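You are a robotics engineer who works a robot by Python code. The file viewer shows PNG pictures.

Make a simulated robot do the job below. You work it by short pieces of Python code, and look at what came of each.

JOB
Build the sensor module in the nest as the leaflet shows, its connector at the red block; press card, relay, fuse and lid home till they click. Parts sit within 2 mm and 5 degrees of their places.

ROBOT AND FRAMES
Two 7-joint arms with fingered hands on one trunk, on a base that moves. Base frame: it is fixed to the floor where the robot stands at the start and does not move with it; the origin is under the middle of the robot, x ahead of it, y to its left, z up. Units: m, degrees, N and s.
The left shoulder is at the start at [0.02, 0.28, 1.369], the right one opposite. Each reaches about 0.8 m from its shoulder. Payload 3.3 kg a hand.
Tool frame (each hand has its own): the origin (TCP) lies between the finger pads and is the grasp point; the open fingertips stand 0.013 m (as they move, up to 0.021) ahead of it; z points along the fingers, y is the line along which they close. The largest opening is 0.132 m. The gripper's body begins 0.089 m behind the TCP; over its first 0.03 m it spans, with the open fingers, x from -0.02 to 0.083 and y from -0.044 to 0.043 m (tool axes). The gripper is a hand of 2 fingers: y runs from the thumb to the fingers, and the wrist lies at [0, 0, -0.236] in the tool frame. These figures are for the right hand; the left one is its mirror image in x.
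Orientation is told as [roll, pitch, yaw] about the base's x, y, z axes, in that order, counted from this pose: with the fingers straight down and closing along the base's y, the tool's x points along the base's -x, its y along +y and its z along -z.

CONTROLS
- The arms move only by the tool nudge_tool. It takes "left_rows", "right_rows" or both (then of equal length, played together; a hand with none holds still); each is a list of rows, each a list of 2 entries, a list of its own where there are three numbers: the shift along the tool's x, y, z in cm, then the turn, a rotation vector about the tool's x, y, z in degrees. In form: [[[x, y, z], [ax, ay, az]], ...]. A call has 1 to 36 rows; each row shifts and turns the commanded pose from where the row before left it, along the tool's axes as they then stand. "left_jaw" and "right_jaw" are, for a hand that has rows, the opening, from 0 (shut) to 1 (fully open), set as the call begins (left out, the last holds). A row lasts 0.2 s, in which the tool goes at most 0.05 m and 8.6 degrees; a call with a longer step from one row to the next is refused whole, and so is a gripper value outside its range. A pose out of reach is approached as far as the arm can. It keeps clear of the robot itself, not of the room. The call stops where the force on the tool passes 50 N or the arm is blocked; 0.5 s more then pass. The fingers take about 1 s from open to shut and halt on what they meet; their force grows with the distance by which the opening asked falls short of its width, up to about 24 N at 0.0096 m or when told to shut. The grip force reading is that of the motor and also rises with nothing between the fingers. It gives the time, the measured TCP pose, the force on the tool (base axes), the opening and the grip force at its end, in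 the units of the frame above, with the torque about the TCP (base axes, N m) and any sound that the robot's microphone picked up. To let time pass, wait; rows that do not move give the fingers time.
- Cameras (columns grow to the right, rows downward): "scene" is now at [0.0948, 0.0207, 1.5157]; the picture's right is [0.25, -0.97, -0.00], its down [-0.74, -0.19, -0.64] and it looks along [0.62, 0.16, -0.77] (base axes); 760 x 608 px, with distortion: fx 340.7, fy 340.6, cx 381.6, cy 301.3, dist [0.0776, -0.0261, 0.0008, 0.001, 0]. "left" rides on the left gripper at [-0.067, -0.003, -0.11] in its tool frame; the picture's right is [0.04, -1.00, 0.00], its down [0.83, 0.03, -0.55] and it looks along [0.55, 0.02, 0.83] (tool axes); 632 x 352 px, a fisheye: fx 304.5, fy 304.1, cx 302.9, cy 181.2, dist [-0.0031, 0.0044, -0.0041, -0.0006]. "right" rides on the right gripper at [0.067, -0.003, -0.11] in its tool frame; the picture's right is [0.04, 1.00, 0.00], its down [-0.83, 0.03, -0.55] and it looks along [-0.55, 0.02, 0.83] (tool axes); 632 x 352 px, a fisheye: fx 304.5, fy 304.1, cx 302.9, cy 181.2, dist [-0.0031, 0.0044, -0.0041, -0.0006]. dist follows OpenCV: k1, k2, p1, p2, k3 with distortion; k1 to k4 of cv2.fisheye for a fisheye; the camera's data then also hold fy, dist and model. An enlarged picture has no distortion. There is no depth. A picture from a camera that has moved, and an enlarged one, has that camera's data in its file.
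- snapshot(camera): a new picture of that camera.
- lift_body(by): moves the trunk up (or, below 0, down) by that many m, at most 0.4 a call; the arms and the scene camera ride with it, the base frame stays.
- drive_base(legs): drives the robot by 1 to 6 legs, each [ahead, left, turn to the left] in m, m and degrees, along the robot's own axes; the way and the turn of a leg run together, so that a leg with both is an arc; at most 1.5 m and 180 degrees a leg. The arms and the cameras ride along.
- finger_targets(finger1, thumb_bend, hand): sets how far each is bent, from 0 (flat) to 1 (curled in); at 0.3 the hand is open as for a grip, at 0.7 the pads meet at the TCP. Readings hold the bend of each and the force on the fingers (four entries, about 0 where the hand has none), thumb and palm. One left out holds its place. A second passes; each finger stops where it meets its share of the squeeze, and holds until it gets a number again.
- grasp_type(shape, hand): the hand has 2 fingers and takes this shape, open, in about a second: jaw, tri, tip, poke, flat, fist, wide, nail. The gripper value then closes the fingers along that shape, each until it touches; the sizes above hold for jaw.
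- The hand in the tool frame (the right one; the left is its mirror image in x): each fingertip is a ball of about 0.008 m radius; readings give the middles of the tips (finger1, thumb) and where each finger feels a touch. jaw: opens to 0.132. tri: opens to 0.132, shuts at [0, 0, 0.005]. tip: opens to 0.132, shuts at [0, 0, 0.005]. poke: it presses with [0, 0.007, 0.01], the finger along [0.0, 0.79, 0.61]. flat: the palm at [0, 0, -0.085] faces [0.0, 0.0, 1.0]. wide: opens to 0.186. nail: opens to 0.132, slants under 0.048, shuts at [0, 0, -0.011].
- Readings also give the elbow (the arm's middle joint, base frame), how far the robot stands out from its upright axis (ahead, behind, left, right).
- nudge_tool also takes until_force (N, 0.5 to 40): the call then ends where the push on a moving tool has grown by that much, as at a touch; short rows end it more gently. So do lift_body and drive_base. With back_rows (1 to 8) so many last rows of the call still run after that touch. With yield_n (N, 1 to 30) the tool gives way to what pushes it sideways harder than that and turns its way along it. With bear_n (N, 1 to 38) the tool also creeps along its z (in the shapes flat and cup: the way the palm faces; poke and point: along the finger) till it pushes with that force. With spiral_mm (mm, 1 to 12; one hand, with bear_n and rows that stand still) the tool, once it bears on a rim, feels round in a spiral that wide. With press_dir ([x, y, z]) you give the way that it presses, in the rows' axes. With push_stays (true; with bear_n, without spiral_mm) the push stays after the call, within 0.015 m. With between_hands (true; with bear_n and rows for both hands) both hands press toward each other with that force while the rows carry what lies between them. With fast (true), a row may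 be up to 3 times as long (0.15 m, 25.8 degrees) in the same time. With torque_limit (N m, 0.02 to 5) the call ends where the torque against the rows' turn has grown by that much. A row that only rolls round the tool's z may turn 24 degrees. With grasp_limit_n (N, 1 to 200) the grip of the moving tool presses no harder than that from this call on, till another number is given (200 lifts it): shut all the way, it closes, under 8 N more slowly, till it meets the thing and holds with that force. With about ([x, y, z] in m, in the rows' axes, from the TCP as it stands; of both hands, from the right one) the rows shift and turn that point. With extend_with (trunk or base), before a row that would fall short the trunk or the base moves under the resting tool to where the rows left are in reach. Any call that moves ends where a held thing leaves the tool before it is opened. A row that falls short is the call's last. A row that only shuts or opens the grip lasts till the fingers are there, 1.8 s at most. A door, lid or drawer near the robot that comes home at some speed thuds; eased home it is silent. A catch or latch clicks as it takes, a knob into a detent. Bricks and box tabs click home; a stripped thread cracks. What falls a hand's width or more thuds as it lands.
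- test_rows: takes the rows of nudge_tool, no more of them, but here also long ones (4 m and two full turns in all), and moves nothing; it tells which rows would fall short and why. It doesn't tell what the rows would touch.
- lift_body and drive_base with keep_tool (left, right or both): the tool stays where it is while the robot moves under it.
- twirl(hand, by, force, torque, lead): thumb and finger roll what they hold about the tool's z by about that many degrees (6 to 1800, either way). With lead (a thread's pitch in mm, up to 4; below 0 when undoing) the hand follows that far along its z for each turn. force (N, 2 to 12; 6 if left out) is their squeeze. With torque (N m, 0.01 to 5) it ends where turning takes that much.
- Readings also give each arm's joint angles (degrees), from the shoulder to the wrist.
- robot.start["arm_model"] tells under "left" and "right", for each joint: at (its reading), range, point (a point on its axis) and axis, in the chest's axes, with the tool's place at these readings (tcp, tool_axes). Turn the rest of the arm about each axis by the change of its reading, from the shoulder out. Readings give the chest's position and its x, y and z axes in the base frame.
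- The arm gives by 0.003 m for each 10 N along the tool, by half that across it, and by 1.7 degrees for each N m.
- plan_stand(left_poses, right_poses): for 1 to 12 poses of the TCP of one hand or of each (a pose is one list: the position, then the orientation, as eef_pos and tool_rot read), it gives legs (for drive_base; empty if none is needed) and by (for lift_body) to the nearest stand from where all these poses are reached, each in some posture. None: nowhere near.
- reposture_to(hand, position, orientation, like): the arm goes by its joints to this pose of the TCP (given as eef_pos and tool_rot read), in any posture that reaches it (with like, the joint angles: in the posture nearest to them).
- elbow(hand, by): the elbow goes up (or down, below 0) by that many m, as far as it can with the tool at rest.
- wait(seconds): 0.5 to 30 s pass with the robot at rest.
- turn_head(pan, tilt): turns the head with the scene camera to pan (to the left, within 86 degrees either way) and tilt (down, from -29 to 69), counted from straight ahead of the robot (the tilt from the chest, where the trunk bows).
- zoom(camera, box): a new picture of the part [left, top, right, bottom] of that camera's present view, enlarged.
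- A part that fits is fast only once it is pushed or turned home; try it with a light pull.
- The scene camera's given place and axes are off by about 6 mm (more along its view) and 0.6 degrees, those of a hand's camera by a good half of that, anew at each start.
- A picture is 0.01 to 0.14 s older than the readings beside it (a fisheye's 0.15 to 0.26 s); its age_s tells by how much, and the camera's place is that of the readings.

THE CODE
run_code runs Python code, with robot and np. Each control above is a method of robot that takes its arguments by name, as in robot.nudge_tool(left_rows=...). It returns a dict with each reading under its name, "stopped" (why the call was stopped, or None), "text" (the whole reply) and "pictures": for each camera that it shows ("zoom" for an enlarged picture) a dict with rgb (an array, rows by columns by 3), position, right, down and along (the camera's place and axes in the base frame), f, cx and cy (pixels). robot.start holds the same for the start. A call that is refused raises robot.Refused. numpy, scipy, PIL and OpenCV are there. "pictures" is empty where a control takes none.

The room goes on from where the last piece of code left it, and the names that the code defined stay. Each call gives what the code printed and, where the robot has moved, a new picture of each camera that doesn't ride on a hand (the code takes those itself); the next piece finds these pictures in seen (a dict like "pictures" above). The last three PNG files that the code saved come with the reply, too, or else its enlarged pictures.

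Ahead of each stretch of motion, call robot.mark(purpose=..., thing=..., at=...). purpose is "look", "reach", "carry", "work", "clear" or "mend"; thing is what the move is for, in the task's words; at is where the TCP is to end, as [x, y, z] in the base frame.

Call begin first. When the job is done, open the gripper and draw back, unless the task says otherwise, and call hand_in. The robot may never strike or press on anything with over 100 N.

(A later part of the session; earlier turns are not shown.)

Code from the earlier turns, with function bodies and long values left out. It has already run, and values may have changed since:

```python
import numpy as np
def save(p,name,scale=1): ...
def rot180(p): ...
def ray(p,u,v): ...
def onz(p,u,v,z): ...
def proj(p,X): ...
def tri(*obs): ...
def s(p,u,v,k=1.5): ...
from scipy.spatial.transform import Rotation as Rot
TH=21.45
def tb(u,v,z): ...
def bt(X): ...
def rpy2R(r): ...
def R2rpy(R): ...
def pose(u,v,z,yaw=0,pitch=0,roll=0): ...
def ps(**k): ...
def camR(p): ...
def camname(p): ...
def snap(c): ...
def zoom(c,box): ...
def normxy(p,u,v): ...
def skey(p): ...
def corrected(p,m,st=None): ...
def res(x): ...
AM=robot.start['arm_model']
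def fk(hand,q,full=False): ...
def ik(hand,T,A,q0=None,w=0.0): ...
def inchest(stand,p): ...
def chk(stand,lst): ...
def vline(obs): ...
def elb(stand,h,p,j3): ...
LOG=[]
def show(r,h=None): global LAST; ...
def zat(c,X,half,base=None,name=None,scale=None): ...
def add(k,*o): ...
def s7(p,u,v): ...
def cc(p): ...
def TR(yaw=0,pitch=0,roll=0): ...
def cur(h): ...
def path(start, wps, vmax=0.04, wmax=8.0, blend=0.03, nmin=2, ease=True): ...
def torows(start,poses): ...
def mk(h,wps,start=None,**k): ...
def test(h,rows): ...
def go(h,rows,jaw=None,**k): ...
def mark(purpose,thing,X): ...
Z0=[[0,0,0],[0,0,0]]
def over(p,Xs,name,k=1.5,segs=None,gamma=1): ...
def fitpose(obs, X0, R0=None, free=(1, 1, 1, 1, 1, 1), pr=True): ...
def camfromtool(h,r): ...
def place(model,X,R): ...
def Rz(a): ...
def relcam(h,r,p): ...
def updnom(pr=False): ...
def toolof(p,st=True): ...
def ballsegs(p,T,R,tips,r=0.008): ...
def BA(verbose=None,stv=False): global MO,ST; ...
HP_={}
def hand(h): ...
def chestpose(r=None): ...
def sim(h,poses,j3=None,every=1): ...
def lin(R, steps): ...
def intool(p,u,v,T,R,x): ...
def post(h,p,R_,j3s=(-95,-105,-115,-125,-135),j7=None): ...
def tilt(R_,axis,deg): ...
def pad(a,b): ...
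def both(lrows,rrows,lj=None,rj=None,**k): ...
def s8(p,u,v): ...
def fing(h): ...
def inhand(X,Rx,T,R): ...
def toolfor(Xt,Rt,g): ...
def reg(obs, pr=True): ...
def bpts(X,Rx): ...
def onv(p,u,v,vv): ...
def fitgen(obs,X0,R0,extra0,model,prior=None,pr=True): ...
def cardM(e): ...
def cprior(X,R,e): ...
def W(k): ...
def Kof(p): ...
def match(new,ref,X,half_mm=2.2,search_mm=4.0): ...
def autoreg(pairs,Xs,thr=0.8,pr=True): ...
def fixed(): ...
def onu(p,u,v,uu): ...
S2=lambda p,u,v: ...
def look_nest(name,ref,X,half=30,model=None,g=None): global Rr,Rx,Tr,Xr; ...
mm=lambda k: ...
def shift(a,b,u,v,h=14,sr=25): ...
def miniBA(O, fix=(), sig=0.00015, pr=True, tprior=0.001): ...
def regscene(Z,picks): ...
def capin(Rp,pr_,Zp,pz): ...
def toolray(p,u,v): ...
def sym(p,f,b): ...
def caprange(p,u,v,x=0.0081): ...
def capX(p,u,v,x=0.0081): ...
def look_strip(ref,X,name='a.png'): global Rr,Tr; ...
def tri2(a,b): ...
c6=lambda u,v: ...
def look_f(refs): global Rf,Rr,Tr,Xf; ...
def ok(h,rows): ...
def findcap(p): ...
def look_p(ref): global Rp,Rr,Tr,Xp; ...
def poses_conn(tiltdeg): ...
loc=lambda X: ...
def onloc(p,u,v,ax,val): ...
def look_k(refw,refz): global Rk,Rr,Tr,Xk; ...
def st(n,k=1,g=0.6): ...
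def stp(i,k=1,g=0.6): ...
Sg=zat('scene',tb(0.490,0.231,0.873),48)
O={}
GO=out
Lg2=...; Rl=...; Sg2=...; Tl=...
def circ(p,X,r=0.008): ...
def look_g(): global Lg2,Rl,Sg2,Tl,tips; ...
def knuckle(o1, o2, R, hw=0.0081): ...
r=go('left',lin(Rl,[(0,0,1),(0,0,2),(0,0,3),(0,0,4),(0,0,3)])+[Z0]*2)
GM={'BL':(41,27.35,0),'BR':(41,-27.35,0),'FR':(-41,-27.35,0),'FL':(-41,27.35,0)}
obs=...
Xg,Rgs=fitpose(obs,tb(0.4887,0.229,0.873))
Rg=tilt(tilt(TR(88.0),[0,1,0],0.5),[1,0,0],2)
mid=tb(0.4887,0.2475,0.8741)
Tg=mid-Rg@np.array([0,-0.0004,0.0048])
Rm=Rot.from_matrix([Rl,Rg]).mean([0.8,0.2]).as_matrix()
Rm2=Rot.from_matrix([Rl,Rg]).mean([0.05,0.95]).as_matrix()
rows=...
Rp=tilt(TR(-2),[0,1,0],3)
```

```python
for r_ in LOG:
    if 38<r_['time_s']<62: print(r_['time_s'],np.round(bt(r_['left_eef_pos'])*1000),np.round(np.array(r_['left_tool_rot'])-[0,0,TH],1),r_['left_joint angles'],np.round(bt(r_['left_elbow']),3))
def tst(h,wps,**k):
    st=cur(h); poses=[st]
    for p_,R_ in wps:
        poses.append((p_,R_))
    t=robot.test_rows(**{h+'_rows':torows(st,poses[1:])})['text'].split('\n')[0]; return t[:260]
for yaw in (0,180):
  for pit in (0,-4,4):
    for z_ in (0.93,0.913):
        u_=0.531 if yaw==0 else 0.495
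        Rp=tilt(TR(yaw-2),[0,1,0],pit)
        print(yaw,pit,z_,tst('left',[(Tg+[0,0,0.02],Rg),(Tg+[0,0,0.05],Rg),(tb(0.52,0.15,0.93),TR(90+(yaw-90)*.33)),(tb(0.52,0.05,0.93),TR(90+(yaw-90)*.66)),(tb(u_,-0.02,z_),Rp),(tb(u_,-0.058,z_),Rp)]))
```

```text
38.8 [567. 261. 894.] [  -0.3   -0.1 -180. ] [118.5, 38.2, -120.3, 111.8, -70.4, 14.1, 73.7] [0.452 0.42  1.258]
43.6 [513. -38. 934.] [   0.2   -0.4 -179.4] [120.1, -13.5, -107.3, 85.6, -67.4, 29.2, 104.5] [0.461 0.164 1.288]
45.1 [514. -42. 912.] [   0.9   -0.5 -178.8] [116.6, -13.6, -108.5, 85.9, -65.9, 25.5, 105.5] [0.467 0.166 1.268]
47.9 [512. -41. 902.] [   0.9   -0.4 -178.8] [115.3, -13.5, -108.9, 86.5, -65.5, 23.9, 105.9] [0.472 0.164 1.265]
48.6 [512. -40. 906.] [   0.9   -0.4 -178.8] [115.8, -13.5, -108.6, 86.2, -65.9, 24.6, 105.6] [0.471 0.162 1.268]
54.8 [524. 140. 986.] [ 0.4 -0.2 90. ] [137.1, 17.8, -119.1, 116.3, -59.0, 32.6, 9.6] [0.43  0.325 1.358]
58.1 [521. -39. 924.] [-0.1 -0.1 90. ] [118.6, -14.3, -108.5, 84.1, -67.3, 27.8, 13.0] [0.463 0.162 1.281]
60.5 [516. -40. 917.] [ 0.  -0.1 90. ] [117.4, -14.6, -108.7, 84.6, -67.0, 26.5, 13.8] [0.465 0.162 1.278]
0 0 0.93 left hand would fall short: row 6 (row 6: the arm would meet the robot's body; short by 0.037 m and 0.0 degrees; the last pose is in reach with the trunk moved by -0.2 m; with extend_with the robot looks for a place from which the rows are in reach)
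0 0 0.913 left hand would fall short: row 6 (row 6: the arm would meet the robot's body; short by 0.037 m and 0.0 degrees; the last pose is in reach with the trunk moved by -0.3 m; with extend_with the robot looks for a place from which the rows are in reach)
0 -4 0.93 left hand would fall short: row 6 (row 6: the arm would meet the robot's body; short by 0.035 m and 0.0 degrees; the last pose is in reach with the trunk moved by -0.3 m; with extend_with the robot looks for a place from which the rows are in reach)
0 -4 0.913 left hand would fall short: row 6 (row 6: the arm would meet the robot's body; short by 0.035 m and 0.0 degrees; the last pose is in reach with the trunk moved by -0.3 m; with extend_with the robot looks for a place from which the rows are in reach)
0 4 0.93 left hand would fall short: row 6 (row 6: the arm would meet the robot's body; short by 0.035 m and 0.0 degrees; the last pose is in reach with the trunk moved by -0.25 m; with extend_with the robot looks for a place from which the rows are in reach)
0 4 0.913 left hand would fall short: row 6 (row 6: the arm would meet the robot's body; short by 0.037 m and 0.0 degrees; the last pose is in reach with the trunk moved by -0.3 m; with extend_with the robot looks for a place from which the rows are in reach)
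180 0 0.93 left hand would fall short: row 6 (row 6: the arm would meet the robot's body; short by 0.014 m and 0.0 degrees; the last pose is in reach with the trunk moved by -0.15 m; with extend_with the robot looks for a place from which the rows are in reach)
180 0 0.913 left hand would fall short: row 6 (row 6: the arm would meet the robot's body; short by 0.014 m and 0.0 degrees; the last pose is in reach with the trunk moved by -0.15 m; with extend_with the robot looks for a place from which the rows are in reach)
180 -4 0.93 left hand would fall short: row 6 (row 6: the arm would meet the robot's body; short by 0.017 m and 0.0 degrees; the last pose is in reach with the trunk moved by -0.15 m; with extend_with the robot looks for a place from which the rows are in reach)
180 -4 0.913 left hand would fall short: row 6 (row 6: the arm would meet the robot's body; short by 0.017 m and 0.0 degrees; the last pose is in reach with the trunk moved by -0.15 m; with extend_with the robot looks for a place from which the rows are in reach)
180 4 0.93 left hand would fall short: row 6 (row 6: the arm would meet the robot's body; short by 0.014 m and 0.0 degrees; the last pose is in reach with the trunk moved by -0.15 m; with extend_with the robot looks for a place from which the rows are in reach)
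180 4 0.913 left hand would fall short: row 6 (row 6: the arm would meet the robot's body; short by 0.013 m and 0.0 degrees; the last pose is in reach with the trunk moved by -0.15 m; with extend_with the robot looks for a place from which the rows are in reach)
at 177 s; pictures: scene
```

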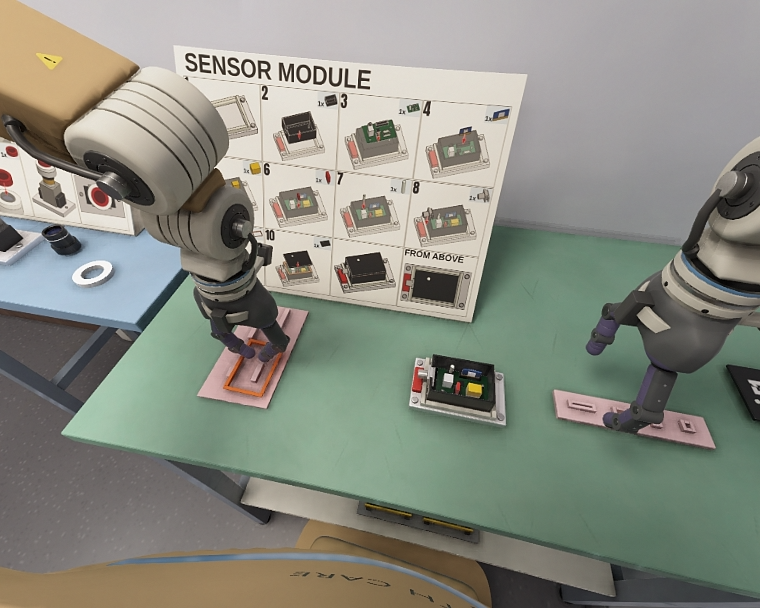

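```python
seen_=set()
for r_ in LOG:
    p_=np.round(bt(r_['right_eef_pos'])*1000); key=tuple(np.round(p_/25))
    if p_[1]<-190 and key not in seen_:
        seen_.add(key); print(r_['time_s'],p_,np.round(np.array(r_['right_tool_rot'])-[0,0,TH]),r_['right_joint angles'],np.round(bt(r_['right_elbow']),3))
print(AM['right']['range'])
for sh in (0,0.025,0.048):
    print('shift',sh)
    for j3 in (-110,-125):
        sim('right',[(tb(0.597,-0.456+sh,0.875),TR(180))],j3=j3)
    print(tst('right',[(tb(0.56,-0.33+sh,0.95),TR(135)),(tb(0.597,-0.456+sh,0.92),TR(180)),(tb(0.597,-0.456+sh,0.875),TR(180)),(tb(0.597,-0.456+sh,0.93),TR(180)),(tb(0.55,-0.25+sh,0.95),TR(135)),(tb(0.513,-0.058+sh,0.94),TR(90)),(tb(0.513,-0.058+sh,0.915),TR(90)),(tb(0.513,-0.03+sh,0.925),TR(90))]))
```

```text
6.0 [ 537. -199. 1098.] [ 0.  0. -3.] [115.3, 18.4, -118.3, 107.5, -64.1, 16.8, 87.0] [ 0.439 -0.37   1.479]
9.3 [ 813. -285. 1144.] [  0. -40.  -3.] [106.6, 20.3, -121.6, 70.2, -45.5, -8.8, 52.7] [ 0.451 -0.38   1.437]
12.3 [ 813. -285.  941.] [ -0. -40.  -3.] [91.2, 25.7, -82.7, 67.3, -63.0, -28.3, 32.2] [ 0.457 -0.405  1.167]
14.0 [ 806. -200.  923.] [ -0. -40.  -5.] [89.3, 12.8, -82.2, 63.5, -66.7, -35.8, 42.3] [ 0.474 -0.336  1.158]
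15.5 [ 819. -199.  886.] [  0. -40.  -5.] [85.6, 11.2, -85.2, 57.9, -57.9, -35.2, 36.5] [ 0.476 -0.328  1.134]
32.5 [ 499. -255.  943.] [-0.  0.  0.] [125.8, 32.6, -113.7, 122.6, -71.1, 21.3, 84.3] [ 0.403 -0.433  1.3  ]
54.8 [ 525. -219.  909.] [-0.  0.  0.] [118.5, 23.8, -114.2, 113.8, -68.6, 16.9, 84.6] [ 0.435 -0.396  1.278]
84.2 [ 522. -264.  909.] [0. 0. 0.] [121.6, 31.1, -119.6, 116.8, -66.9, 16.3, 79.1] [ 0.416 -0.43   1.277]
105.7 [ 520. -304.  912.] [-5.  0.  1.] [123.8, 32.4, -123.2, 116.9, -70.0, 15.8, 75.1] [ 0.407 -0.435  1.289]
128.7 [ 525. -338.  900.] [ 0. -0.  1.] [122.6, 42.7, -123.7, 114.9, -69.9, 14.7, 64.5] [ 0.386 -0.476  1.266]
148.0 [ 670. -290.  896.] [ -0.  -6. 124.] [110.1, 13.1, -132.2, 55.4, -65.6, 41.5, -83.0] [ 0.467 -0.349  1.237]
150.3 [ 670. -292.  876.] [  0.  -6. 124.] [107.1, 12.7, -130.7, 52.9, -67.0, 39.7, -84.9] [ 0.47  -0.345  1.218]
169.8 [ 515. -206.  957.] [ 0. -0. 90.] [125.6, 22.7, -111.6, 115.4, -69.7, 24.4, -2.3] [ 0.422 -0.386  1.31 ]
[[-66.0, 170.0], [-23.0, 147.0], [-147.0, 147.0], [2.0, 144.0], [-84.0, 84.0], [-115.0, 115.0], [-172.0, 172.0]]
shift 0
0 [ 0.597 -0.456  0.875] [ 104.   45. -110.   71.  -82.   12. -158.] err 0.0 elbow [ 0.398 -0.486  1.203]
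0 [ 0.597 -0.456  0.875] [ 111.   43. -125.   75.  -72.   19. -153.] err 0.0 elbow [ 0.398 -0.481  1.226]
every row is in reach
shift 0.025
0 [ 0.597 -0.431  0.875] [ 104.   44. -110.   76.  -81.   11. -152.] err 0.0 elbow [ 0.402 -0.481  1.206]
0 [ 0.597 -0.431  0.875] [ 112.   42. -125.   79.  -71.   18. -147.] err 0.0 elbow [ 0.402 -0.475  1.23 ]
every row is in reach
shift 0.048
0 [ 0.597 -0.408  0.875] [ 104.   42. -110.   79.  -80.   11. -147.] err 0.0 elbow [ 0.407 -0.475  1.208]
0 [ 0.597 -0.408  0.875] [ 112.   40. -125.   82.  -70.   18. -142.] err 0.0 elbow [ 0.407 -0.467  1.233]
right hand would fall short: row 8 (row 8: the arm would meet the robot's body; short by 0.019 m and 0.0 degrees; the last pose is in reach with the trunk moved by -0.3 m; with extend_with the robot looks for a place from which the rows are in reach)
at 177 s; pictures: scene
```

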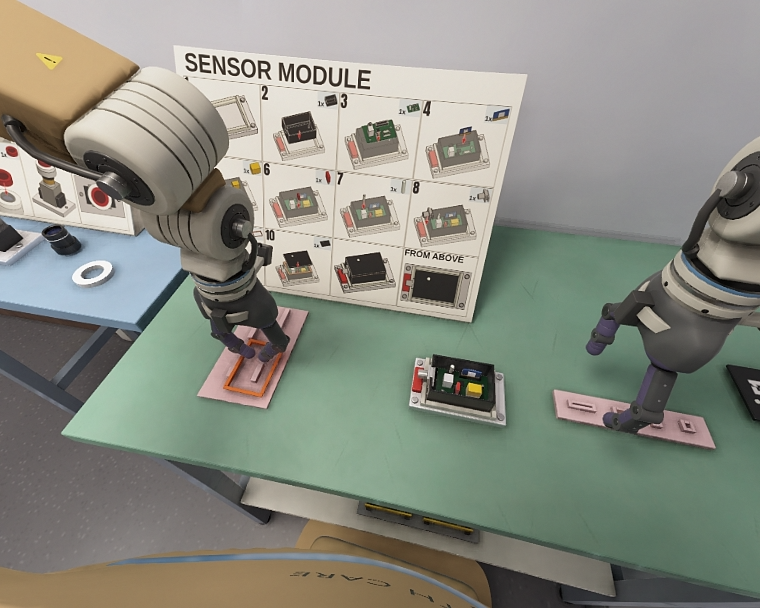

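```python
mark('mend','gasket',Tg)
r=go('left',rows+[Z0]*2,jaw=0.668)
hand('left')
Lg3=zat('left',tb(0.490,0.235,0.873),165,base=HP_['left'])
Tl,Rl=toolof(HP_['left']); tips=[Tl+Rl@np.array(t) for t in LAST['left_fingertips']]; print([np.round(bt(t)*1000,1) for t in tips])
GC={k:Xg+Rgs@np.array(v)/1000 for k,v in GM.items()}
over(Lg3,[GO[k] for k in GO if k[0]!='g']+list(GC.values()),'a.png',k=2,gamma=0.8)
Sg3=zat('scene',tb(0.490,0.238,0.875),58); over(Sg3,[GO[k] for k in GO if k[0]!='g']+list(GC.values()),'b.png',k=1.6,gamma=0.7)
```

```text
t 181.2 stopped: None
  left tab [0.4872 0.2484 0.8844] rot [ 0.6  -1.9  87.55] F [0.8, 0.0, -0.6] M [0.02, -0.03, 0.02] w 0.0862 gf 0.0
    q [123.4, 36.8, -124.8, 133.4, -64.6, 8.8, 1.5] elbow [0.4475 0.4165 1.2814] tips [[0.0006, 0.0527, 0.0059], [0.0, -0.0527, 0.0046]]
   ["left joints allow a turn about the tool's z of: [170.0, -170.0]", 'stops so far: 1']
   chest [ 0.1874 -0.0054  1.1646]
[array([434.9, 249.3, 878.8]), array([540.3, 245.6, 879.1])]
at 181 s; pictures: scene, a.png, b.png
```

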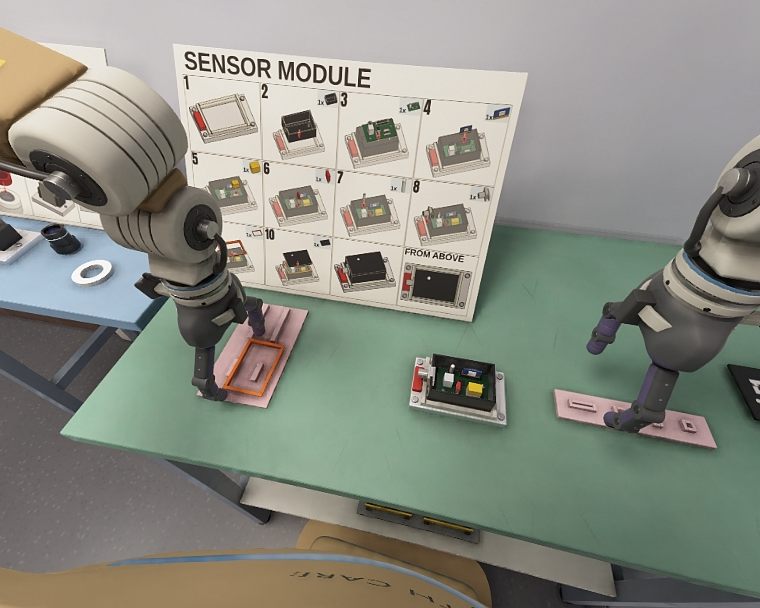

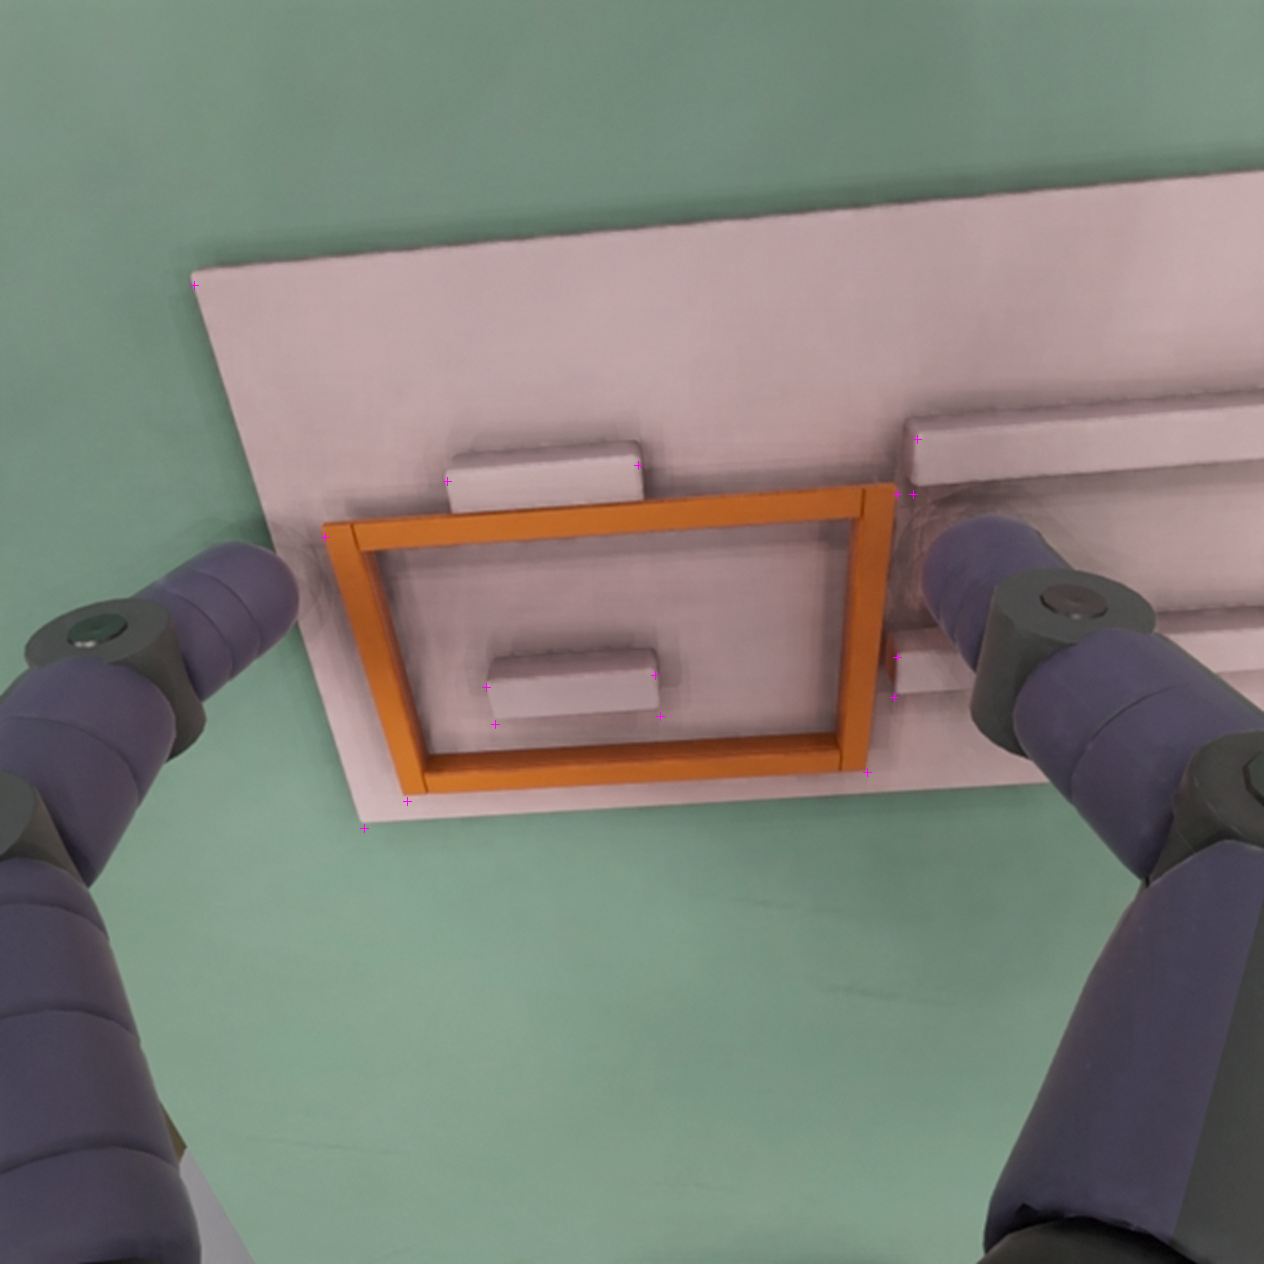

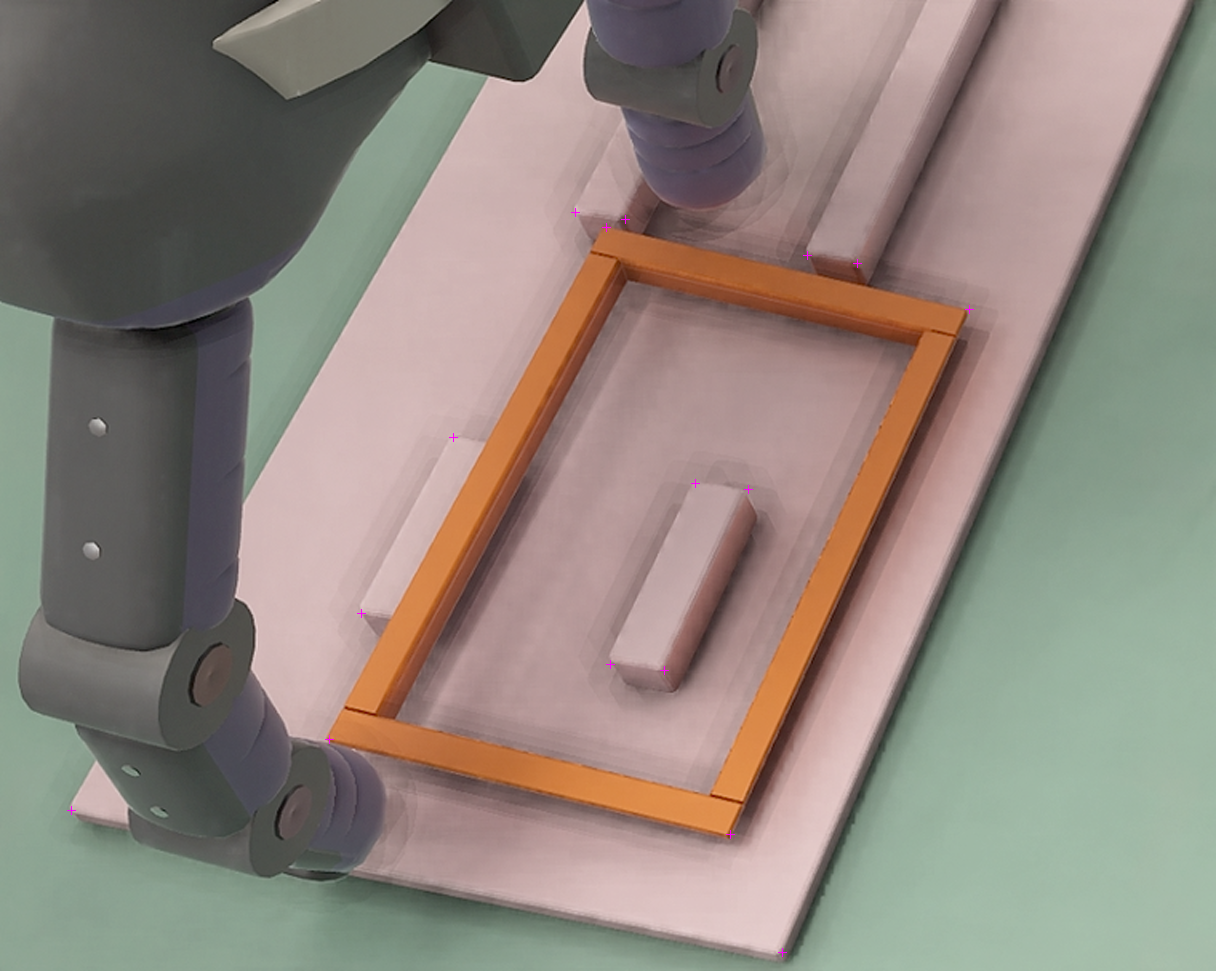

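```python
PL3={'mFL':(191,272),'mFR':(360,822),'r1FL':(446,469),'r1BL':(640,455),'r2FL':(485,680),'r2BL':(658,668),'r2BR':(659,709),'r2FR':(494,718),'R1FL':(914,431),'R1FR':(912,486),'R2FL':(896,651),'R2FR':(895,694)}
autoreg((Sg3,Sg),[GO[k] for k in GO if k[0]!='g'])
O2={k:list(v) for k,v in O.items() if k[0]!='g'}
for k,v in PL3.items(): O2[k].append(S2(Lg3,*v))
O2['mFR'].append(s(Sg3,782,950,k=1.6)); O2['r2FL'].append(s(Sg3,611,665,k=1.6)); O2['r1FL'].append(s(Sg3,361,612,k=1.6)); O2['r2BL'].append(s(Sg3,696,483,k=1.6)); O2['R1FL'].append(s(Sg3,578,213,k=1.6))
O2['hBL']=[S2(Lg2,413,409),S2(Lg3,895,483),s(Sg3,606,228,k=1.6)]
O2['hBR']=[S2(Lg2,877,395),S2(Lg3,866,770),s(Sg3,966,310,k=1.6)]
O2['hFR']=[S2(Lg2,829,903),S2(Lg3,404,795),s(Sg3,732,833,k=1.6)]
O2['hFL']=[S2(Lg2,487,913),S2(Lg3,323,524),s(Sg3,329,738,k=1.6)]
G2=miniBA(O2)
Tl,Rl=toolof(HP_['left']); tips=[Tl+Rl@np.array(t) for t in LAST['left_fingertips']]; print(bt(Tl)*1000,[np.round(bt(t)*1000,1) for t in tips])
for nm,(p1,p2),t in zip(('finger','thumb'),(((97,629),(294,812)),((1074,600),(730,69))),tips):
    K,e=knuckle(S2(Lg3,*p1),s(Sg3,*p2,k=1.6),Rl); print(nm,bt(K)*1000,e,'tool',Rl.T@(K-Tl)*1000,'to tip',Rl.T@(t-K)*1000,np.linalg.norm(t-K)*1000)
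over(Lg3,tips,'a.png',k=2,gamma=0.7,segs=[circ(Lg3,t) for t in tips]); over(Sg3,tips,'b.png',k=1.6,gamma=0.7,segs=[circ(Sg3,t) for t in tips])
zr=zat('right',tb(0.488,0.24,0.875),45); over(zr,tips,'c.png',k=2,gamma=0.6,segs=[circ(zr,t) for t in tips])
```

```text
autoreg scene 8 pts rms 0.15 [-0.03 -0.08  0.11] [-0.1  0.2 -0.3]
r2BL [494.51 227.08 873.27] [0.18 0.45 0.32 0.28]
r2BR [494.56 219.27 873.7 ] [0.15 0.53 0.02]
r2FR [467.11 219.12 873.21] [0.11 0.3  0.05]
r2FL [466.64 226.57 872.83] [0.1  0.17 0.08 0.24]
r1BL [494.12 262.92 873.25] [0.15 0.34 0.15]
r1FL [466.57 262.64 872.78] [0.18 0.07 0.14 0.2 ]
R1FL [532.56 263.42 872.55] [0.16 0.31 0.23 0.25]
R1FR [532.66 255.47 873.2 ] [0.08 0.32 0.07]
R2FL [532.73 227.3  872.79] [0.06 0.15 0.07]
R2FR [532.93 219.54 873.54] [0.16 0.41 0.08]
mFL [435.44 290.28 865.2 ] [0.02 0.2  0.06]
mFR [436.39 190.96 865.67] [0.11 0.1  0.17 0.25]
hBL [529.71 256.74 874.78] [0.07 0.05 0.2 ]
hBR [529.93 202.02 871.28] [0.19 0.17 0.41]
hFR [448.05 201.73 871.12] [0.04 0.04 0.17]
hFL [448.01 256.69 875.48] [0.18 0.18 0.16]
left [0.18 0.44 0.13] [-0.2  0.3 -1.6]
scene [0.28 0.22 0.02] [0.  0.  0.1]
left [ 0.17 -1.05  0.46] [0.8 0.2 2.4]
scene [-0.02  0.1   0.62] [ 0.3 -0.2  0.2]
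left [-0.6   0.28 -1.23] [-0.2 -0.8 -1.1]
[487.998  246.6041 884.6315] [array([435.3, 248.2, 879.2]), array([540.6, 244.8, 879.5])]
finger [428.3583 248.8491 902.435 ] 0.18594951944223886 tool [ -0.5529  59.8461 -17.2346] to tip [ 1.1529 -7.1461 23.1346] 24.240594545802537
thumb [543.5784 244.3143 902.0541] 0.02076755913961649 tool [ -0.4146 -55.4615 -17.9392] to tip [ 0.4146  2.7615 22.5392] 22.71152461065871
at 181 s; pictures: a.png, b.png, c.png
```

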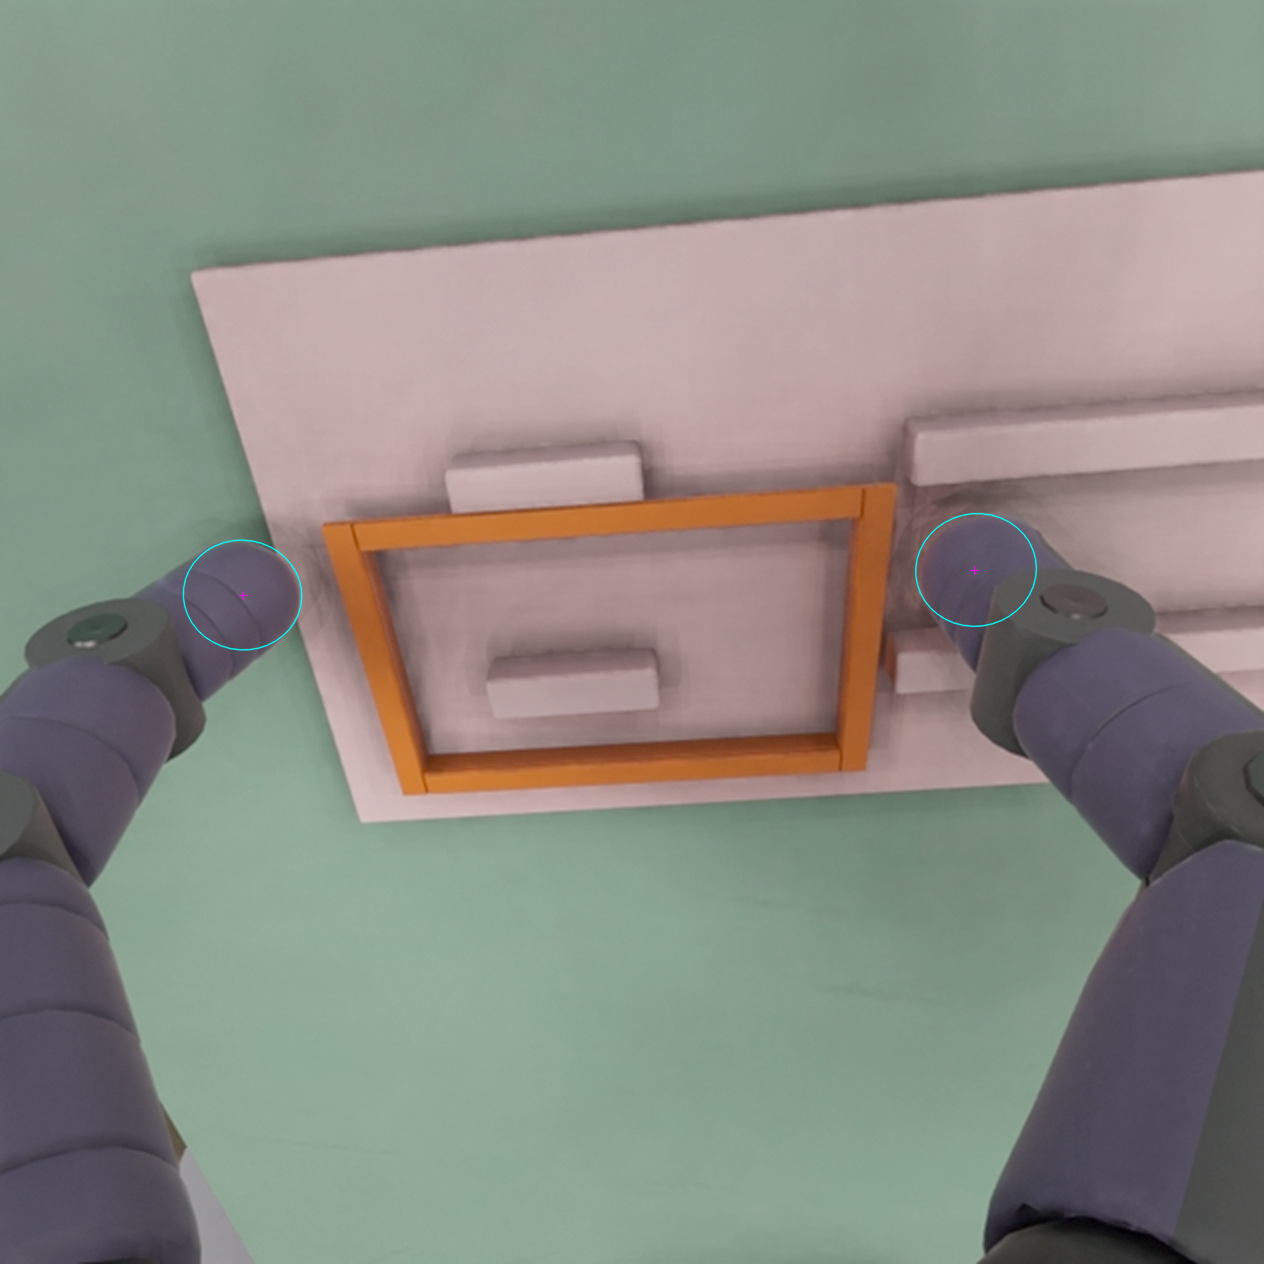

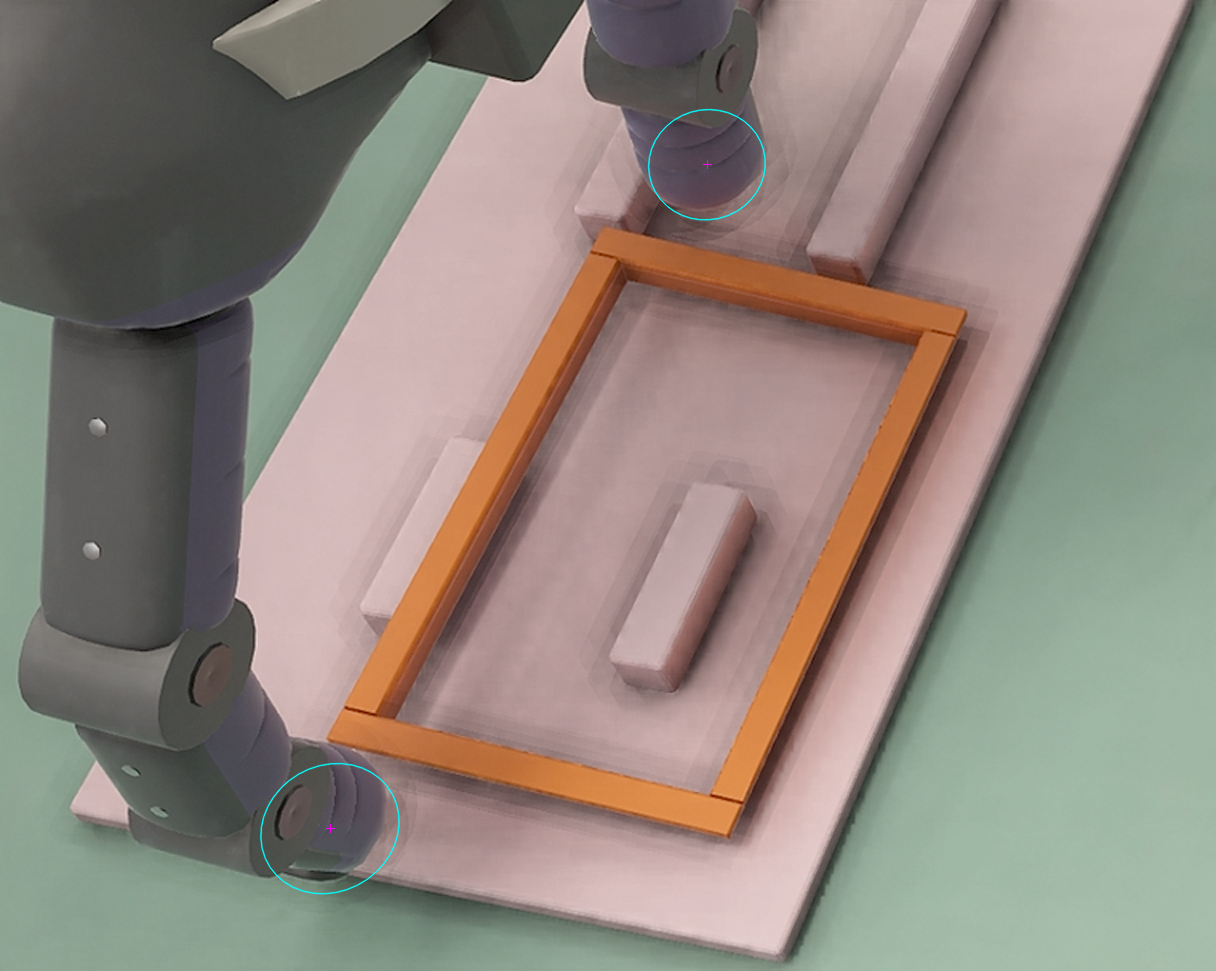

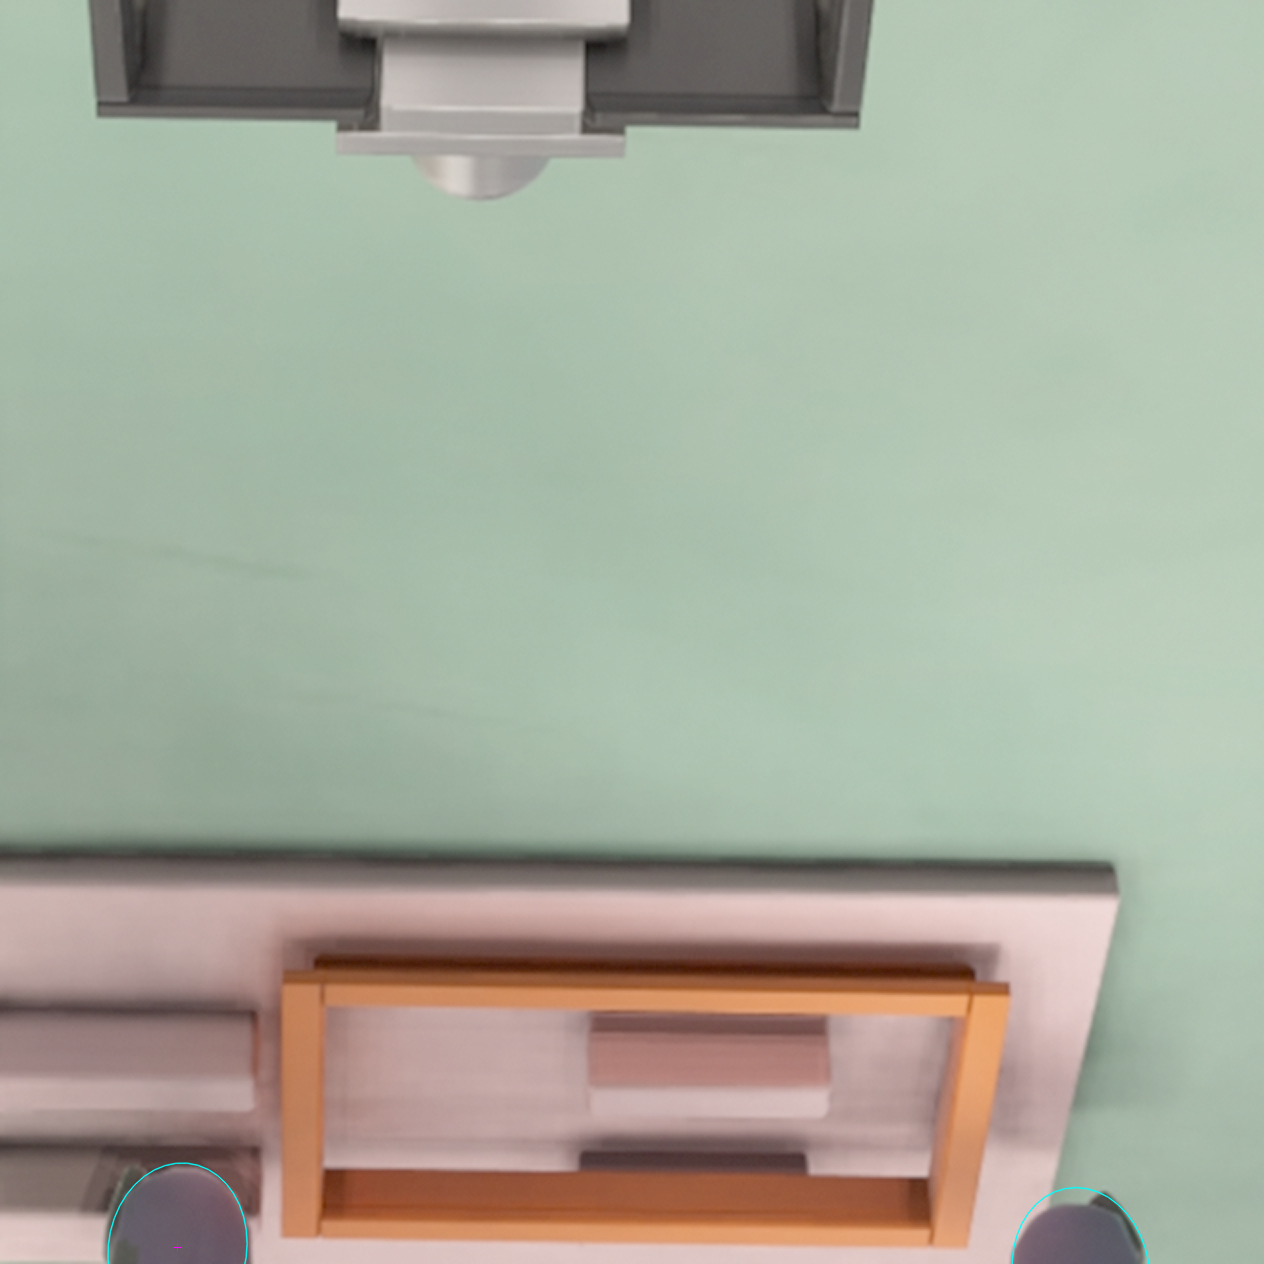

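```python
rows=lin(Rl,[(0.8,0.6,-1.0),(0,0,-1.5),(0,0,-1.5),(0,0,-1.2),(0,0,-0.9)])
r=go('left',rows,until_force=2.0)
r=robot.wait(seconds=0.5); show(r,'left'); fing('left')
Lg3r=Lg3; Sg3r=Sg3
def look_g3(fixed=True):
    global Tl,Rl,Lg3,Sg3,tips,zr
    hand('left')
    Lg3=zat('left',tb(0.490,0.235,0.873),165,base=HP_['left'])
    autoreg((Lg3,Lg3r),[G2[k] for k in G2 if k[0]!='h'])
    Tl,Rl=toolof(HP_['left']); print(bt(Tl)*1000)
    tips=[Tl+Rl@np.array(t) for t in LAST['left_fingertips']]; print([np.round(bt(t)*1000,1) for t in tips])
    over(Lg3,[G2[k] for k in G2],'a.png',k=2,gamma=0.8)
    Sg3=zat('scene',tb(0.490,0.238,0.875),58); autoreg((Sg3,Sg3r),[G2[k] for k in G2 if k[0]!='h']); over(Sg3,[G2[k] for k in G2],'b.png',k=1.6,gamma=0.7)
    zr=zoom('right',ZB); over(zr,[],'c.png',k=2,gamma=0.6)
u_,v_=proj(cc(snap('right')),tb(0.488,0.24,0.875))[0]; print(u_,v_); ZB=[u_-45,351-60,u_+45,351]
look_g3()
```

```text
t 182.5 stopped: None
  left tab [0.4886 0.2497 0.878 ] rot [ 0.7  -1.9  87.55] F [0.1, 0.0, -0.2] M [-0.03, -0.01, -0.03] w 0.0862 gf 0.0
    q [122.3, 36.9, -125.2, 133.1, -64.4, 7.6, 1.1] elbow [0.4482 0.4156 1.2725] tips [[0.0006, 0.0527, 0.0059], [0.0, -0.0527, 0.0046]]
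   ["left joints allow a turn about the tool's z of: [170.0, -170.0]", 'stops so far: 1']
   chest [ 0.1874 -0.0054  1.1645]
t 183.0 stopped: None
  left tab [0.4886 0.2497 0.8782] rot [ 0.6  -1.9  87.55] F [0.3, 0.0, -1.3] M [-0.01, 0.04, 0.0] w 0.0862 gf 0.1
    q [122.3, 36.9, -125.2, 133.1, -64.4, 7.6, 1.1] elbow [0.4482 0.4156 1.2725] tips [[0.0006, 0.0527, 0.0059], [0.0, -0.0527, 0.0046]]
   ['stops so far: 1']
   chest [ 0.1874 -0.0054  1.1646]
   fingers [0.1, 0.0, 0.1, 0.0, 0.1, 0.0] touch None meanF [-0.24, -0.44, -0.5]
305.0377206125781 371.08979862570277
autoreg left 12 pts rms 0.153 [0.81 0.46 0.18] [ 1.2 -0.4 -0.3]
[488.6591 247.7028 878.1528]
[array([435.9, 249.4, 872.8]), array([541.3, 245.7, 872.9])]
autoreg scene 12 pts rms 0.075 [-0.05  0.01  0.51] [ 0.4 -0.1 -0. ]
at 183 s; pictures: scene, a.png, b.png, c.png
```

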